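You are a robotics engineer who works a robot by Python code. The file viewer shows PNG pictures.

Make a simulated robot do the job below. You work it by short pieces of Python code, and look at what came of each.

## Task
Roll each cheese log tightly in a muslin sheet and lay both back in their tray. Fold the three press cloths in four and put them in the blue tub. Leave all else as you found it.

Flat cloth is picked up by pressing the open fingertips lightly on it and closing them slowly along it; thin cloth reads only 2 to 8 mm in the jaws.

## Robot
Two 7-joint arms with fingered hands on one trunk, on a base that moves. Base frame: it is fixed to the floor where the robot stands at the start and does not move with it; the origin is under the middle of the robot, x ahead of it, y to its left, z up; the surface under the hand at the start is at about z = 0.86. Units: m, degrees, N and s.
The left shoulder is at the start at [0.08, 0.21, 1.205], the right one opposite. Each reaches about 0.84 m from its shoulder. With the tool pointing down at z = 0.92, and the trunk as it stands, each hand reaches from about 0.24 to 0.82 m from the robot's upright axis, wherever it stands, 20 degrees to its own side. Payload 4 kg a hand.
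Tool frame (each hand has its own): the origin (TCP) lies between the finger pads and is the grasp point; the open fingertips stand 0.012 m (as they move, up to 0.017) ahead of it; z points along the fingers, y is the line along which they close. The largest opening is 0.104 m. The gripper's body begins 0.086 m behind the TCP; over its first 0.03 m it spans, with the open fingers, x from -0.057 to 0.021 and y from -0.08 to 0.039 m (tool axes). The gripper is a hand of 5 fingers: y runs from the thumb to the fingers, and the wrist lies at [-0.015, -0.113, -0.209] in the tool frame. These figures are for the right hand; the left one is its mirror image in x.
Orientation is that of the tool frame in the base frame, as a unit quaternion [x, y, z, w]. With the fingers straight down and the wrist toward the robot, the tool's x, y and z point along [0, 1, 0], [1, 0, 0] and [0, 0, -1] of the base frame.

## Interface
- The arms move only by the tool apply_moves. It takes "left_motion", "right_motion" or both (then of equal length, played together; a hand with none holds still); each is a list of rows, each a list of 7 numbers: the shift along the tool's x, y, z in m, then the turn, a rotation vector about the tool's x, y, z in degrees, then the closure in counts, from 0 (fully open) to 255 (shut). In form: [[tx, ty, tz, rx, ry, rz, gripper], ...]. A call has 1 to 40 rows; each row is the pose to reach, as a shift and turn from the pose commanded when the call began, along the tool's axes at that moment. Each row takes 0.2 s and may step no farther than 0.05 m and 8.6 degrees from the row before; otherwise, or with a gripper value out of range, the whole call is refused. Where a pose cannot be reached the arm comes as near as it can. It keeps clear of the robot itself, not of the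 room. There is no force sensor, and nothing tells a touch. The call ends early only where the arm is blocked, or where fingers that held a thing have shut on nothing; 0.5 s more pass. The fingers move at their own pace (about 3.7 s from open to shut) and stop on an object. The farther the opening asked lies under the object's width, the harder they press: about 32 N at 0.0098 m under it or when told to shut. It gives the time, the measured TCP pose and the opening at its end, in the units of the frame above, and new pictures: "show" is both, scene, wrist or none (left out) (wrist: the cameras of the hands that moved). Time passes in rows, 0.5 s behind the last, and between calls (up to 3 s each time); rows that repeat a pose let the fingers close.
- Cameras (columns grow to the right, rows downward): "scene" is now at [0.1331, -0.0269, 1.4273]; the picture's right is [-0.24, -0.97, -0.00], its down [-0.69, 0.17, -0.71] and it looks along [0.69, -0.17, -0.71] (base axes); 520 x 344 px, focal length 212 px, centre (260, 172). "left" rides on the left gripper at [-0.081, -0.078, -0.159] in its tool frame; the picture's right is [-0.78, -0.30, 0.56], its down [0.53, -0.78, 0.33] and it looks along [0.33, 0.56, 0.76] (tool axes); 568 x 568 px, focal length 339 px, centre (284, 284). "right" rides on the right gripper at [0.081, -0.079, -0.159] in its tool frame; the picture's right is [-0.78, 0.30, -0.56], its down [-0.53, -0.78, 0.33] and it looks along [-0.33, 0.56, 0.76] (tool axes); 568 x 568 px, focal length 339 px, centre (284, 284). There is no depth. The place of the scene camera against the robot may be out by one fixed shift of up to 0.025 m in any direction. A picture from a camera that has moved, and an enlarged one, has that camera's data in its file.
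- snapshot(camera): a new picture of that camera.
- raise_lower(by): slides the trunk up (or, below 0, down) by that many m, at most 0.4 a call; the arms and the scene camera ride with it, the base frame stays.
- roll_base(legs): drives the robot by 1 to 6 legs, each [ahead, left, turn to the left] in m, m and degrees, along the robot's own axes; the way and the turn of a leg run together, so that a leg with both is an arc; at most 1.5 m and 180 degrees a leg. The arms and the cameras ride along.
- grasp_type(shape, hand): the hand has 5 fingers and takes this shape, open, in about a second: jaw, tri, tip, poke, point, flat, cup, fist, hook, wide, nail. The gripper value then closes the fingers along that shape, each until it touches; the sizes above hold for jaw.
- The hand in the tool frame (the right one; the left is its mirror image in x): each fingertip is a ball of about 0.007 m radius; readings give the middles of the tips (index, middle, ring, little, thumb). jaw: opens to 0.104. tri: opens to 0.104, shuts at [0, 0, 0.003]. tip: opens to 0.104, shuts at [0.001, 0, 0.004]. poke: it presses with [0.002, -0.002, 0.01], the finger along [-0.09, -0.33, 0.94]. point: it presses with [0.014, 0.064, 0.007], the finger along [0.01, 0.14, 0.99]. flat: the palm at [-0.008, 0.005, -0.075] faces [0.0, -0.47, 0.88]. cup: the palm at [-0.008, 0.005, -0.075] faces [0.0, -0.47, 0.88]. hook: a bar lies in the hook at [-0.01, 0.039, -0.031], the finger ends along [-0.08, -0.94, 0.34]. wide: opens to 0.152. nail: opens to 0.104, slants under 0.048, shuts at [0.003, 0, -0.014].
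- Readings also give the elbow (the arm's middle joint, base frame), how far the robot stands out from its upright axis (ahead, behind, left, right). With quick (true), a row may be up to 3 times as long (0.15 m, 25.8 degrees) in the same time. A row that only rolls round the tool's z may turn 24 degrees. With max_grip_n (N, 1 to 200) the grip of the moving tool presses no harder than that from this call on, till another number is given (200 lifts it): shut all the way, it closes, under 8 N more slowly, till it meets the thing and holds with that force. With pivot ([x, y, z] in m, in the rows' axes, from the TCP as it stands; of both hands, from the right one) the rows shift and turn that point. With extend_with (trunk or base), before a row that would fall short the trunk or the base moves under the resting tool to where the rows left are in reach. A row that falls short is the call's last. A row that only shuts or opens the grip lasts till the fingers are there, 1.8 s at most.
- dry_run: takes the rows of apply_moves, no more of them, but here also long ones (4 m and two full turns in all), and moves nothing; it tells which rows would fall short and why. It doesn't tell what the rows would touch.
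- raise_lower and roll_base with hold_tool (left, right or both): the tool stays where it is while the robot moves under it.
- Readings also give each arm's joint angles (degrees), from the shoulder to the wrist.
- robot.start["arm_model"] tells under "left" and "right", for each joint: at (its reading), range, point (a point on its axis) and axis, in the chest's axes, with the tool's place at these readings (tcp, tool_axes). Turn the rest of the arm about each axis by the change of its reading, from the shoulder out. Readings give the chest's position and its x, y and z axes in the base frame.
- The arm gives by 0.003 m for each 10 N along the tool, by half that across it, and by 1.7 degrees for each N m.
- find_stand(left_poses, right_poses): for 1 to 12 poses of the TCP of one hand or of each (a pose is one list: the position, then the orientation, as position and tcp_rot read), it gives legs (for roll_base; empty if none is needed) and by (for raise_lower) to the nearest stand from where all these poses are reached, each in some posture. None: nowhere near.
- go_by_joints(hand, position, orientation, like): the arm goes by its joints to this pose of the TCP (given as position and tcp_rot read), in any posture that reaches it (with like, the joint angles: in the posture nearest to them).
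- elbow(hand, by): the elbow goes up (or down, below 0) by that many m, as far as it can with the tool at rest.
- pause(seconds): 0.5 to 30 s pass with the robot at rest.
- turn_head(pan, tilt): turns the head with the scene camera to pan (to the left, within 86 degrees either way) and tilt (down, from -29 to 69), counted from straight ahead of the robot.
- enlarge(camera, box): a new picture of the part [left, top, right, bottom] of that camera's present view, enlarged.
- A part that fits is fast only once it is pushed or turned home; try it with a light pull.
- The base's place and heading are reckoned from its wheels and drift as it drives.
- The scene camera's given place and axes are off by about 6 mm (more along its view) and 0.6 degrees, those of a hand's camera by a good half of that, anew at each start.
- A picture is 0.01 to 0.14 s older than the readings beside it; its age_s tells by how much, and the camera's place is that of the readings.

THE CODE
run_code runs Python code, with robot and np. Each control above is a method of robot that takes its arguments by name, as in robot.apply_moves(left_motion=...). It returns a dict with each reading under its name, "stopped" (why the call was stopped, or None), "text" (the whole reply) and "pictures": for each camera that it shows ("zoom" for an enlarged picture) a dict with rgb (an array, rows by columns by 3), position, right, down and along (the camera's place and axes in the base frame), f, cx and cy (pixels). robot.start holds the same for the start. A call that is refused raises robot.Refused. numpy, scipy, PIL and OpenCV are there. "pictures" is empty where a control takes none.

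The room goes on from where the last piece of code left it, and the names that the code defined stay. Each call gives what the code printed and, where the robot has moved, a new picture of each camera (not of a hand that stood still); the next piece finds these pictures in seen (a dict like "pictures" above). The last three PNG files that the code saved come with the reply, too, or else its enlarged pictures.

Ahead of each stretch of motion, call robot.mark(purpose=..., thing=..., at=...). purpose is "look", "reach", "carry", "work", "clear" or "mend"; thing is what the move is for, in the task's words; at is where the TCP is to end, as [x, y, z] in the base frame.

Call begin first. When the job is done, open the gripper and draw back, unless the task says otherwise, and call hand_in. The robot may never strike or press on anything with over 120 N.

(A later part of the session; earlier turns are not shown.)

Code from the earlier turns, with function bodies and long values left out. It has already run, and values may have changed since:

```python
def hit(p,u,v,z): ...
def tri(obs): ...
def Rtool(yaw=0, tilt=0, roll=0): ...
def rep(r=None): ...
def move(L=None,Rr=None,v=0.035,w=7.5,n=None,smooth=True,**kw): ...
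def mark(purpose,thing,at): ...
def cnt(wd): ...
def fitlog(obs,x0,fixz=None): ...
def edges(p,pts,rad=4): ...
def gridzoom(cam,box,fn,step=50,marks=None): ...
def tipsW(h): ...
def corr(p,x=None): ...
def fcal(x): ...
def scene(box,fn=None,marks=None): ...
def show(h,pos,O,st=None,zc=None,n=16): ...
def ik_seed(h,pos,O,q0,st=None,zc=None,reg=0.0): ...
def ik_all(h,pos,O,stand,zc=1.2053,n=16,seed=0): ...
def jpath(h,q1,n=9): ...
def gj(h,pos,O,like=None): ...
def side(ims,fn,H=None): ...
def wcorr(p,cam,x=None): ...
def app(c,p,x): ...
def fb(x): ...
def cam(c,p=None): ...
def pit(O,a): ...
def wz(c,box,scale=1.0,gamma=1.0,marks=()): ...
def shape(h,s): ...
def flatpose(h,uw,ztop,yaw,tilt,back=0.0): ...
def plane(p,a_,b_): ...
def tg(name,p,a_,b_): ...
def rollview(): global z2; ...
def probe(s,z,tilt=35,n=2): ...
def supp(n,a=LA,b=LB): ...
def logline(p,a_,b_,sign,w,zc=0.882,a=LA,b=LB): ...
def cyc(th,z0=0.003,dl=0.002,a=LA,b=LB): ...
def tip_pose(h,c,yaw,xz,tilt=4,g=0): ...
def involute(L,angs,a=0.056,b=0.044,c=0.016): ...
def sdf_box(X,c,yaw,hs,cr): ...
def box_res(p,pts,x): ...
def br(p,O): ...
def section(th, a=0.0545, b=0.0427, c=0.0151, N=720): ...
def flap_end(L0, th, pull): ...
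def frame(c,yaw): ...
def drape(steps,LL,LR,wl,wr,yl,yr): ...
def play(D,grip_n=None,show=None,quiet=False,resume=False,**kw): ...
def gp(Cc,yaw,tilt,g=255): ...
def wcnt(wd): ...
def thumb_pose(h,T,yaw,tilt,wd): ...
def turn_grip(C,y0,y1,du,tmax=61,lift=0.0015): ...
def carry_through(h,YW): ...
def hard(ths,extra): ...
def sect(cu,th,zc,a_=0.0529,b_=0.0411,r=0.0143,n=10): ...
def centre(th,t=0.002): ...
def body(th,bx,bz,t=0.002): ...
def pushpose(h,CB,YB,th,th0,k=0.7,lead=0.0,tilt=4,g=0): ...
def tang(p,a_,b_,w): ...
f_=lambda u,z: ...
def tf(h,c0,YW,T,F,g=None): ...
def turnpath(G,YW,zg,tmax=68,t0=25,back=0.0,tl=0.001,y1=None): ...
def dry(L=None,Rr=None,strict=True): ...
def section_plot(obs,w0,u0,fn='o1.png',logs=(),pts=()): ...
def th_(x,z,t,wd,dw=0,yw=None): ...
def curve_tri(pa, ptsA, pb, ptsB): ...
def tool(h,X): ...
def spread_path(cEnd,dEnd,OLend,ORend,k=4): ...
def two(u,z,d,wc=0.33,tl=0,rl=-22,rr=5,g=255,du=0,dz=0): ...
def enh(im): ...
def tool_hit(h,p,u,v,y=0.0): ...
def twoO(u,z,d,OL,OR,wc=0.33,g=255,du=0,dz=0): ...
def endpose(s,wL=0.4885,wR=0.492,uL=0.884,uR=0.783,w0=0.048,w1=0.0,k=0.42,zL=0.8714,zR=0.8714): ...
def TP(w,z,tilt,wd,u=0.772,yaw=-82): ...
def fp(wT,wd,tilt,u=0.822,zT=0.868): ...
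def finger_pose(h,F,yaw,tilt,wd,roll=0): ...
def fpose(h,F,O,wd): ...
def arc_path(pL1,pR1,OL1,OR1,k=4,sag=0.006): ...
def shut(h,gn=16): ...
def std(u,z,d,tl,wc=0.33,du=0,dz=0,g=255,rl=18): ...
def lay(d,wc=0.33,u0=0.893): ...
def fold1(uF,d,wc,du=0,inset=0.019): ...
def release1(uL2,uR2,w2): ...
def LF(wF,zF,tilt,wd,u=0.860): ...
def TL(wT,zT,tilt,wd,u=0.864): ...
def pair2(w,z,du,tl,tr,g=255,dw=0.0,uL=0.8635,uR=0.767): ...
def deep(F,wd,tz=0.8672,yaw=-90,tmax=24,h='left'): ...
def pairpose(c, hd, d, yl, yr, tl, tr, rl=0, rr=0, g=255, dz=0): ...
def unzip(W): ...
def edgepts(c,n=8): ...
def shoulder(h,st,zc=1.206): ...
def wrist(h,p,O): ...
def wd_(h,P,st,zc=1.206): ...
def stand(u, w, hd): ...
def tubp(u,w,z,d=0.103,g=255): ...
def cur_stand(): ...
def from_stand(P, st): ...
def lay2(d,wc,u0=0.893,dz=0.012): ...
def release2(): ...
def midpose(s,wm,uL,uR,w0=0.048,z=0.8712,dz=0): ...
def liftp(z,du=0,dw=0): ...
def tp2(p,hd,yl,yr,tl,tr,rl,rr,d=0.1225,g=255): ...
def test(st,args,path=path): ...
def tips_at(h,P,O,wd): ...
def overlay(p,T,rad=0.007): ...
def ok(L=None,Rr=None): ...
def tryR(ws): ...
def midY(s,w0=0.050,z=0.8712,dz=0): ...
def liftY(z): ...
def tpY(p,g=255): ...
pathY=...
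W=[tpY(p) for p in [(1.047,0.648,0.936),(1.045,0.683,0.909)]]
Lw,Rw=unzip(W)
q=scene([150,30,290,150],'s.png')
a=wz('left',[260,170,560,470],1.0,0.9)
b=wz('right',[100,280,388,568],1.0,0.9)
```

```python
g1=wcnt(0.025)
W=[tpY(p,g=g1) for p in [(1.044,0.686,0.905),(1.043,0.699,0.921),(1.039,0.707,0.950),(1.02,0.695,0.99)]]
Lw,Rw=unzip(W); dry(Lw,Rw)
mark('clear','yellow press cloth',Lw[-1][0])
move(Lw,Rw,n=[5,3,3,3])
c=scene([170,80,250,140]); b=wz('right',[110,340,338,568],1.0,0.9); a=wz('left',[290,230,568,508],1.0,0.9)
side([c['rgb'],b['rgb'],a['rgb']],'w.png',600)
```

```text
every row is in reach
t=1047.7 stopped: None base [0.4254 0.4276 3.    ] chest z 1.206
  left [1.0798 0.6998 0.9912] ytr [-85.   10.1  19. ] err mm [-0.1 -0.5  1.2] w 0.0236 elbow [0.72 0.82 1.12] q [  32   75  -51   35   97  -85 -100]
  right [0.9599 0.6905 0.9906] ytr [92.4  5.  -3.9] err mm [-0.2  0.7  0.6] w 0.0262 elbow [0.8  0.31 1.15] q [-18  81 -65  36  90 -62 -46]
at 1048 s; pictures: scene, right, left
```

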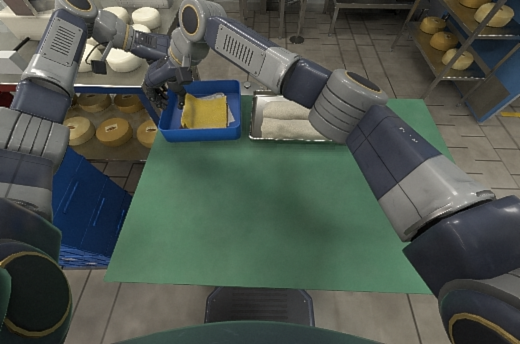

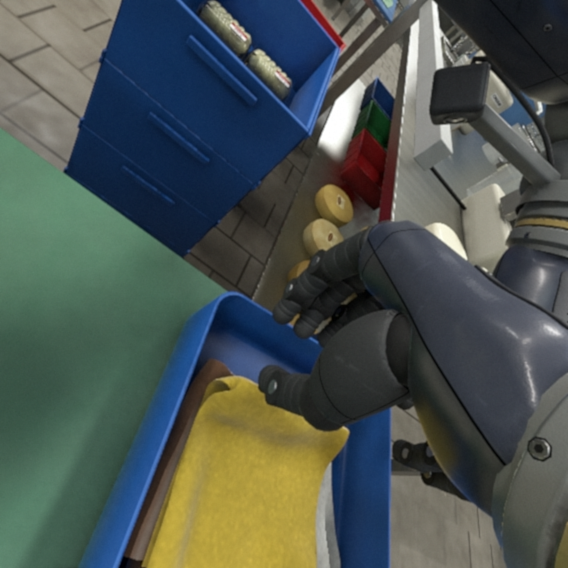

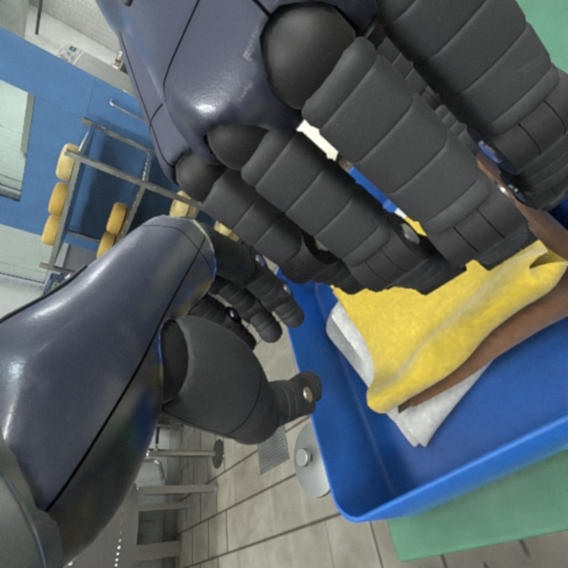

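View /workdir/runs/start0/w.png

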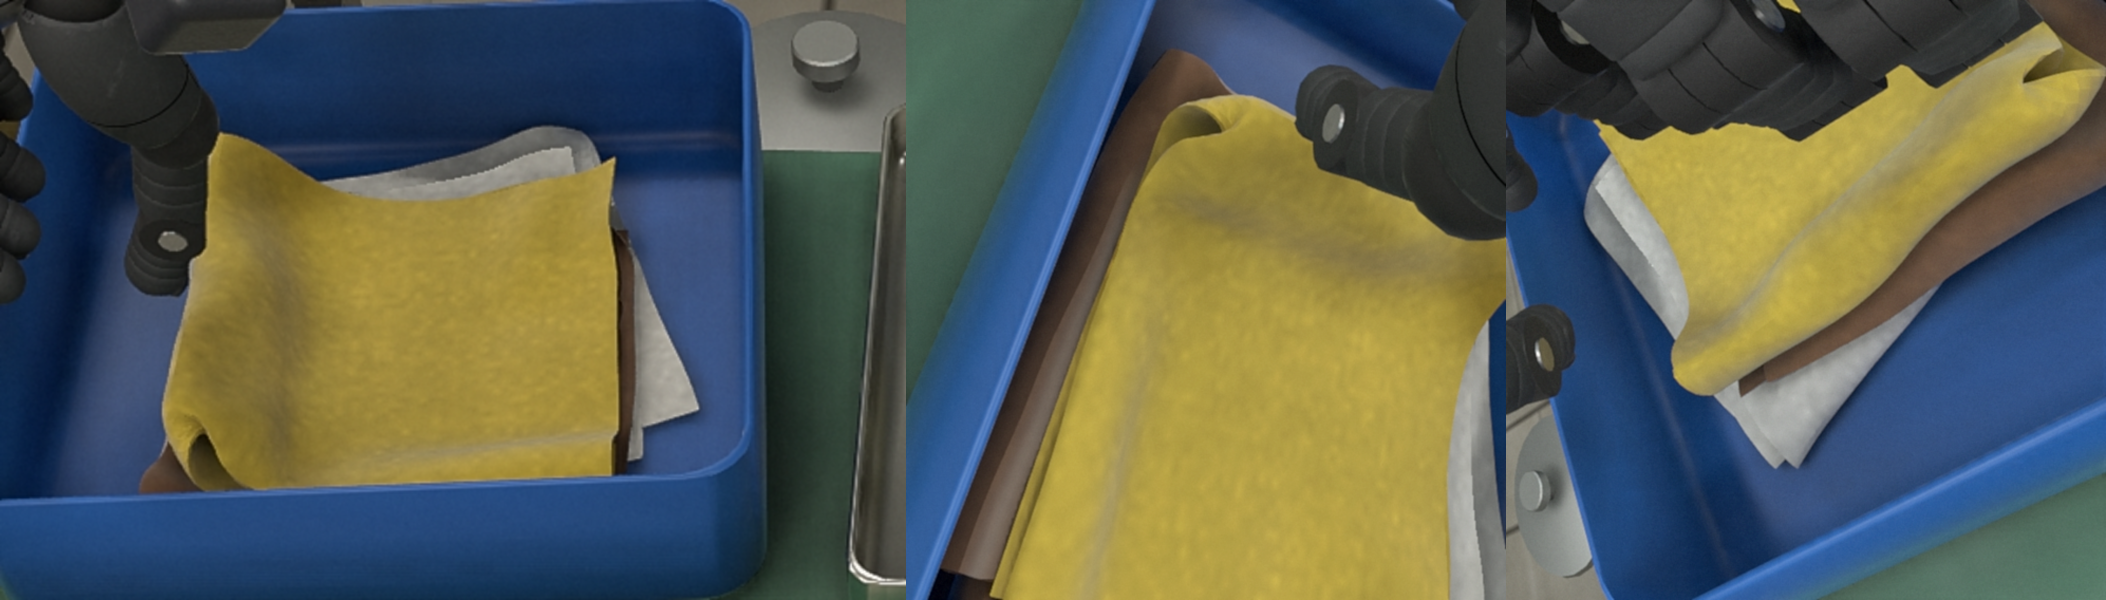

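```python
sc=688/600; sw=568/600
print(c['rgb'].shape,b['rgb'].shape)
def pc(x,y): return (c,x*sc,y*sc)
def pb(x,y): return (b,(x-906)*sw,y*sw)
def pa(x,y): return (a,(x-1506)*sw,y*sw)
print('near notch',tri([pc(203,430),pb(1222,128),pa(2025,80)]))
print('far top',tri([pc(218,133),pa(1678,365)]))
print('far right corner',tri([pc(615,157),pa(1598,122)]))
print('near right corner',tri([pc(612,470),pb(1005,598)]))
print('brown far corner',tri([pa(1742,396),(cam('scene'),0,0)])[0] if False else np.round(hit(*pa(1742,396),0.882),3))
for z in (0.89,0.90,0.91): print(z,np.round(hit(*pc(190,330),z),3),np.round(hit(*pc(290,330),z),3))
```

```text
(688, 1040, 3) (568, 568, 3)
near notch (array([0.9796, 0.6876, 0.9045]), [array([-6.5, -0.2]), array([-1.4,  5.5]), array([ 0.4, -0.3])])
far top (array([1.1055, 0.7087, 0.9083]), [array([-0.4,  2.6]), array([-2.3, -0.2])])
far right corner (array([1.1275, 0.5818, 0.8849]), [array([-0.6,  4.7]), array([-2.8,  0.1])])
near right corner (array([0.9949, 0.5724, 0.8705]), [array([-19. ,  14.5]), array([ 5., 32.])])
brown far corner [1.104 0.717 0.882]
0.89 [1.035 0.707 0.89 ] [1.037 0.675 0.89 ]
0.9 [1.025 0.702 0.9  ] [1.027 0.67  0.9  ]
0.91 [1.015 0.696 0.91 ] [1.017 0.665 0.91 ]
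at 1048 s; pictures: none, as the robot has not moved
```

```python
gc=240
W=[tpY((1.040,0.674,0.945),g=gc),tpY((1.044,0.675,0.919),g=gc),tpY((1.044,0.687,0.907),g=gc),tpY((1.044,0.693,0.897),g=gc)]
Lw,Rw=unzip(W); dry(Lw,Rw)
mark('work','yellow press cloth, pat the fold flat',Lw[-1][0])
move(Lw,Rw,n=[4,2,3,3])
W=[tpY((1.043,0.695,0.92),g=gc),tpY((1.02,0.69,0.985),g=wcnt(0.025))]
Lw,Rw=unzip(W)
mark('clear','yellow press cloth',Lw[-1][0])
move(Lw,Rw,n=[3,4])
c=scene([170,80,250,140]); b=wz('right',[110,340,338,568],1.0,0.9); a=wz('left',[290,230,568,508],1.0,0.9)
side([c['rgb'],b['rgb'],a['rgb']],'w2.png',600)
```

```text
every row is in reach
t=1051.2 stopped: None base [0.4254 0.4276 3.    ] chest z 1.206
  left [1.1034 0.6985 0.8972] ytr [-85.   10.1  19. ] err mm [-0.5  0.2  0.2] w 0.0070 elbow [0.75 0.77 1.11] q [  21   74  -47   10   96  -80 -118]
  right [0.9847 0.6885 0.8969] ytr [92.4  4.9 -4. ] err mm [ 0.5  0.8 -0.1] w 0.0065 elbow [0.78 0.34 1.12] q [-25  75 -60  18  92 -57 -63]
t=1053.8 stopped: None base [0.4254 0.4276 3.    ] chest z 1.205
  left [1.0795 0.6952 0.9862] ytr [-85.   10.1  19. ] err mm [-0.4 -0.1  1.2] w 0.0258 elbow [0.72 0.82 1.11] q [ 32  75 -51  36  97 -84 -99]
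  right [0.9602 0.685  0.9852] ytr [92.4  5.  -3.9] err mm [0.1 0.2 0.2] w 0.0264 elbow [0.8  0.3  1.14] q [-16  80 -65  38  89 -62 -45]
at 1054 s; pictures: scene, right, left
```

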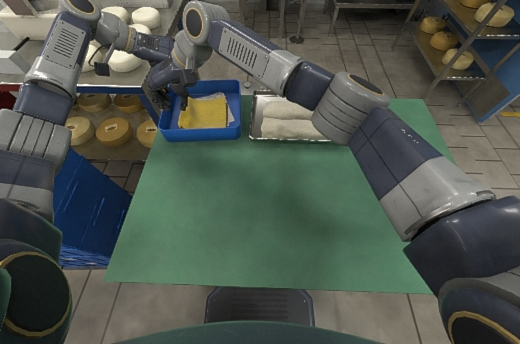

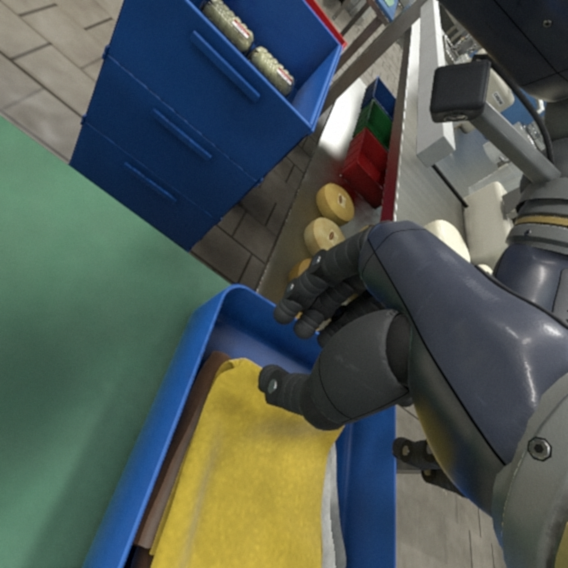

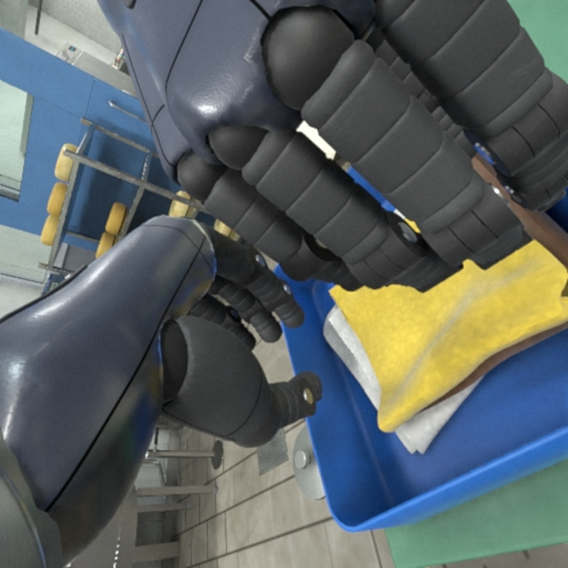

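```python
Lw=[(np.array([0.97,0.70,1.03]),Rtool(-58,14,8),120),(np.array([0.80,0.68,1.05]),Rtool(-15,18,-5),0)]
Rw=[(np.array([0.88,0.50,1.03]),Rtool(58,10,-2),120),(np.array([0.80,0.22,1.05]),Rtool(15,18,5),0)]
dry(Lw,Rw)
mark('clear','hands away from the tub',Lw[-1][0])
move(Lw,Rw,n=[6,8])
q=scene([150,65,365,160],'s.png')
c=scene([155,75,250,145],'t.png')
```

```text
right hand would fall short: row 2 (row 2: the arm would meet the robot's body; short by 0.033 m and 5.0 degrees; the last pose is in reach with the trunk moved by -0.05 m; with extend_with the robot looks for a place from which the rows are in reach)
Traceback (most recent call last):
  File "code463", line 3, in <module>
    dry(Lw,Rw)
    ~~~^^^^^^^
  File "code161", line 9, in dry
    if strict and 'every row is in reach' not in r['text']: raise RuntimeError('dry run short')
                                                            ^^^^^^^^^^^^^^^^^^^^^^^^^^^^^^^^^^^
RuntimeError: dry run short
at 1054 s; pictures: scene
```

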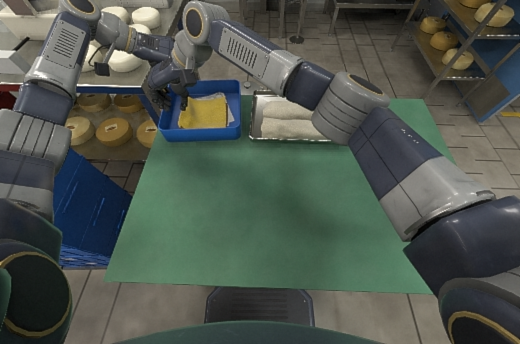

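```python
Lw=[(np.array([0.98,0.70,1.03]),Rtool(-60,14,8),120),(np.array([0.84,0.69,1.04]),Rtool(-28,15,-3),0)]
Rw=[(np.array([0.90,0.50,1.03]),Rtool(60,8,-2),120),(np.array([0.86,0.22,1.04]),Rtool(25,12,3),0)]
dry(Lw,Rw)
mark('clear','hands away from the tub',Lw[-1][0])
move(Lw,Rw,n=[6,8])
q=scene([150,65,365,160],'s.png')
c=scene([155,75,250,145],'t.png')
```

```text
every row is in reach
t=1057.9 stopped: None base [0.4254 0.4276 3.    ] chest z 1.205
  left [0.8393 0.689  1.0415] ytr [-28.2  15.1  -2.8] err mm [-0.7 -1.   1.5] w 0.1022 elbow [0.51 0.86 1.  ] q [ 80  49 -58 122  74 -82  -7]
  right [0.8593 0.2202 1.0399] ytr [25.  12.   3.1] err mm [-0.7  0.2 -0.1] w 0.0993 elbow [ 0.54 -0.04  1.07] q [ 84  64 -71 128  70 -72  14]
at 1058 s; pictures: scene, right, left, s.png, t.png
```

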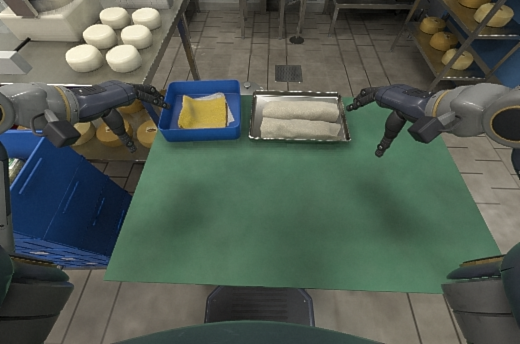

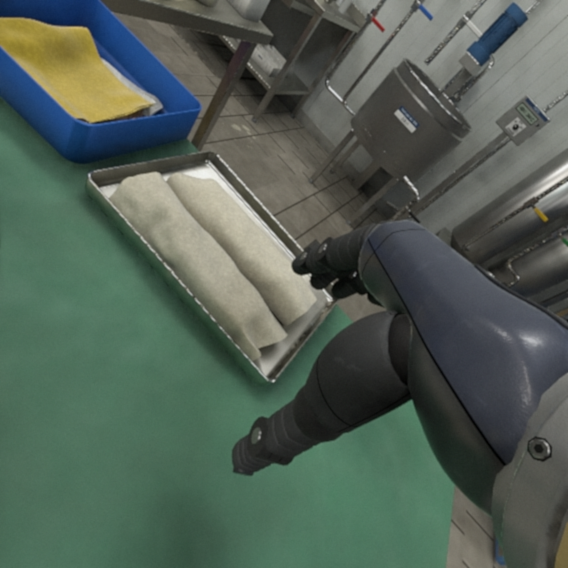

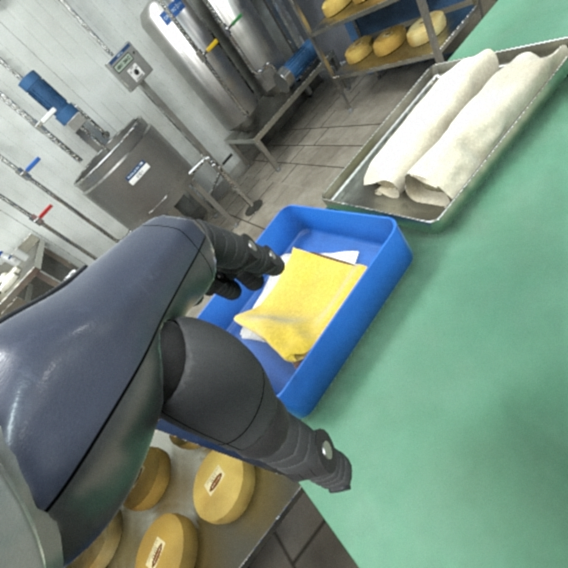

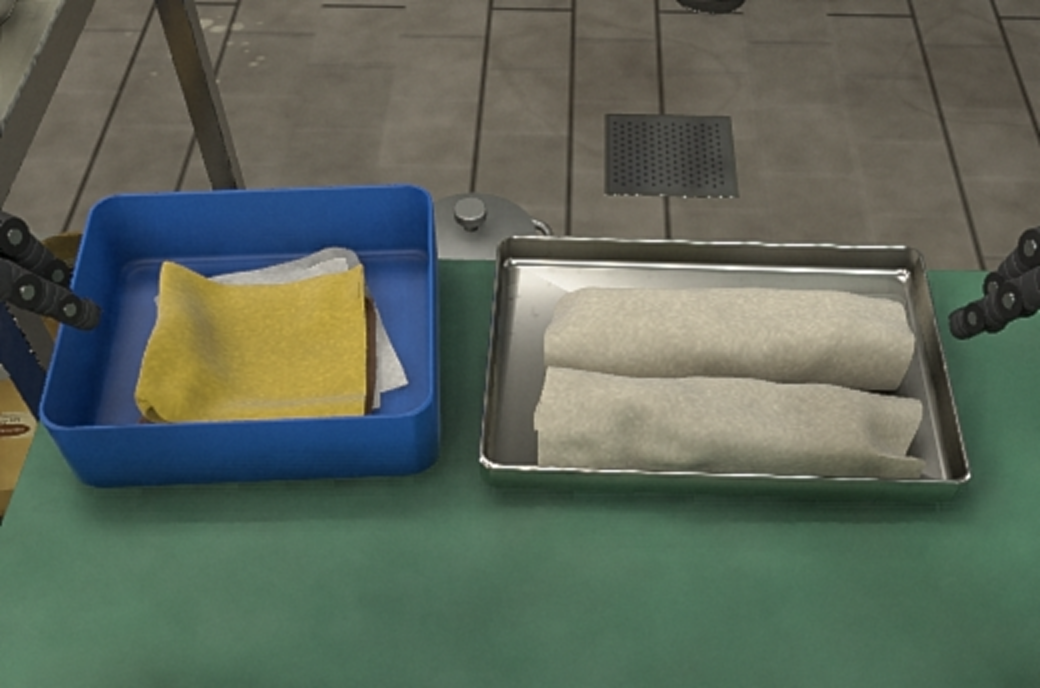

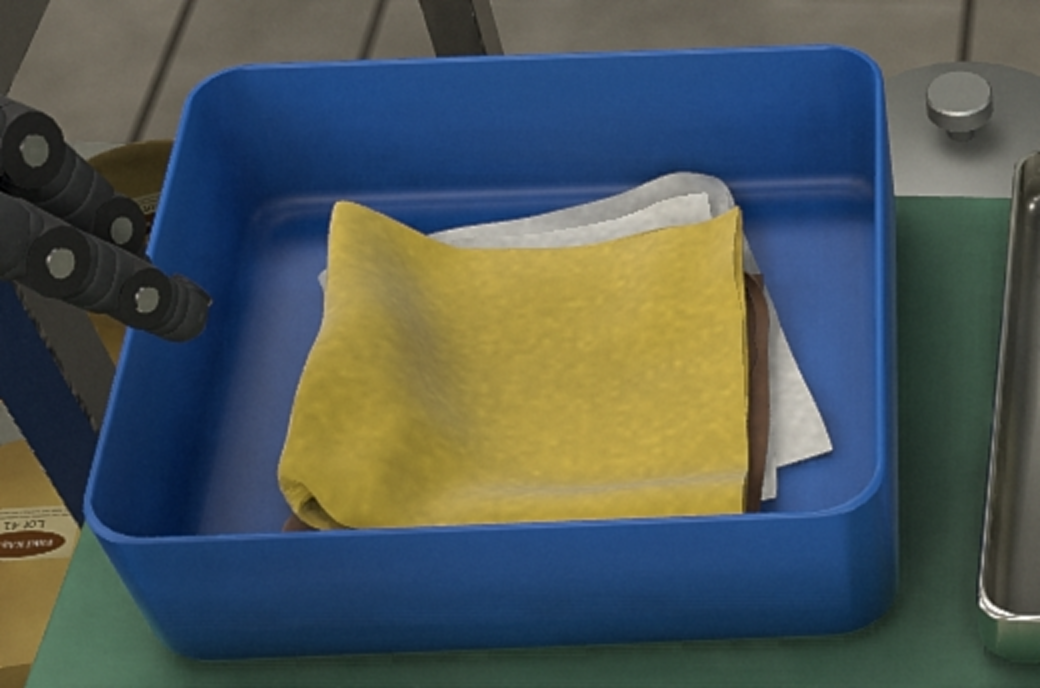

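```python
a=wz('left',[215,190,425,400],1.4,1.5); b=wz('right',[0,0,190,190],1.4,1.0)
side([a['rgb'],b['rgb']],'w3.png')
a2=wz('left',[330,20,568,258],1.4,1.4); b2=wz('right',[80,140,340,400],1.4,1.0)
side([a2['rgb'],b2['rgb']],'w4.png')
A=cam('left'); Bc=cam('right')
print('fold far end',tri([(c,342,202),(A,235,319),(Bc,87,28)]))
print('open corner',tri([(c,740,206),(A,294,249),(Bc,156,102)]))
for nm,px in [('far rim',(230,68)),('far rim',(830,46)),('near',(140,538)),('near',(820,515))]: print(nm,np.round(hit(c,*px,0.92),3))
```

```text
fold far end (array([1.1107, 0.7228, 0.8933]), [array([-6.3,  2.8]), array([-0.5, -1.6]), array([0.1, 1.3])])
open corner (array([1.1284, 0.5869, 0.8839]), [array([-4.8,  0.3]), array([-1.3, -1.9]), array([-1.1,  2.1])])
far rim [1.146 0.76  0.92 ]
far rim [1.169 0.554 0.92 ]
near [0.936 0.732 0.92 ]
near [0.955 0.533 0.92 ]
at 1058 s; pictures: w3.png, w4.png
```

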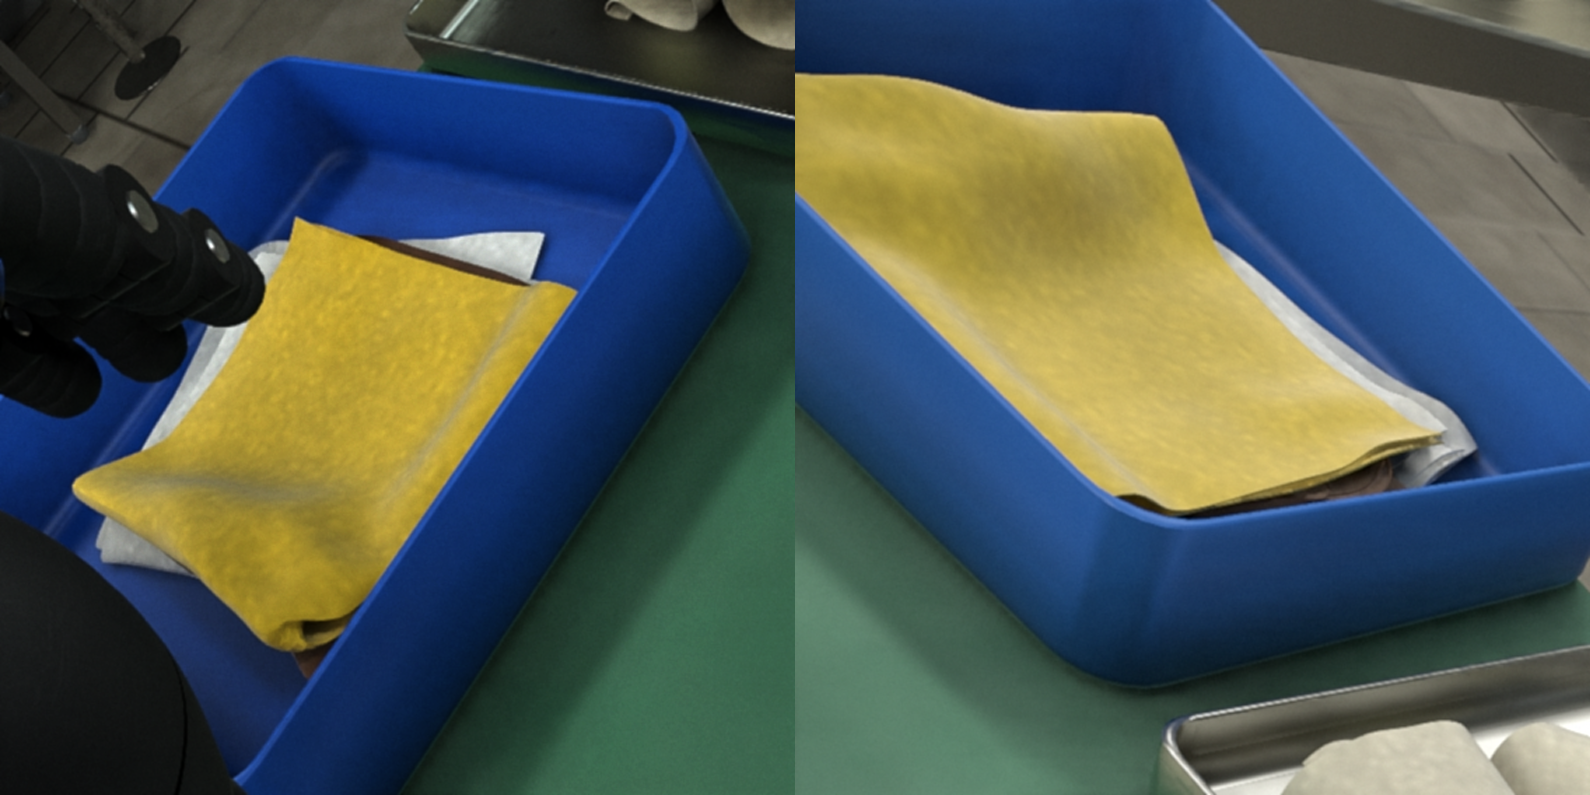

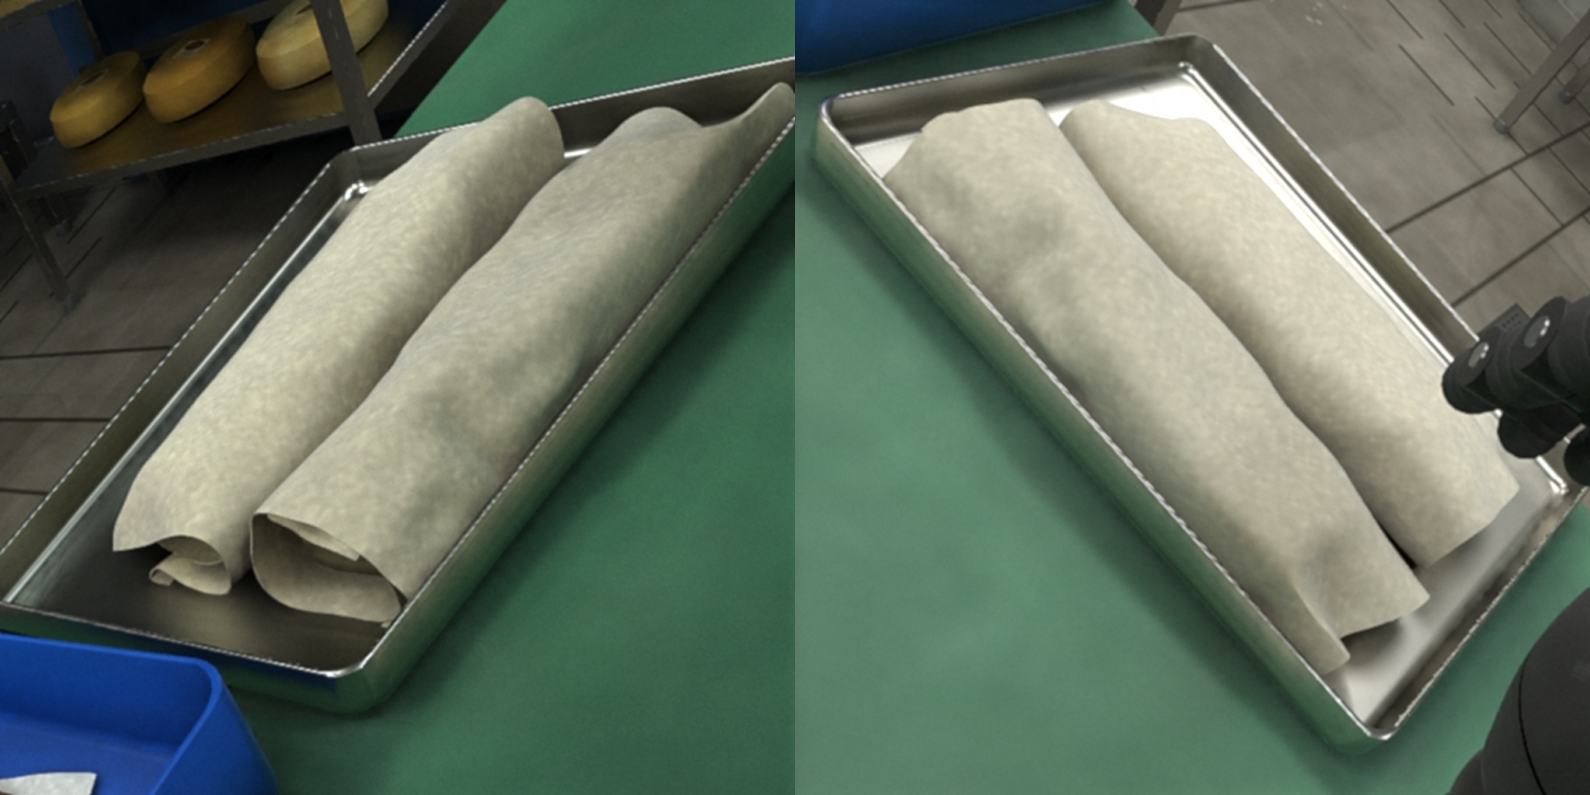

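Request:
hand_in()

```text
Handed in.
```

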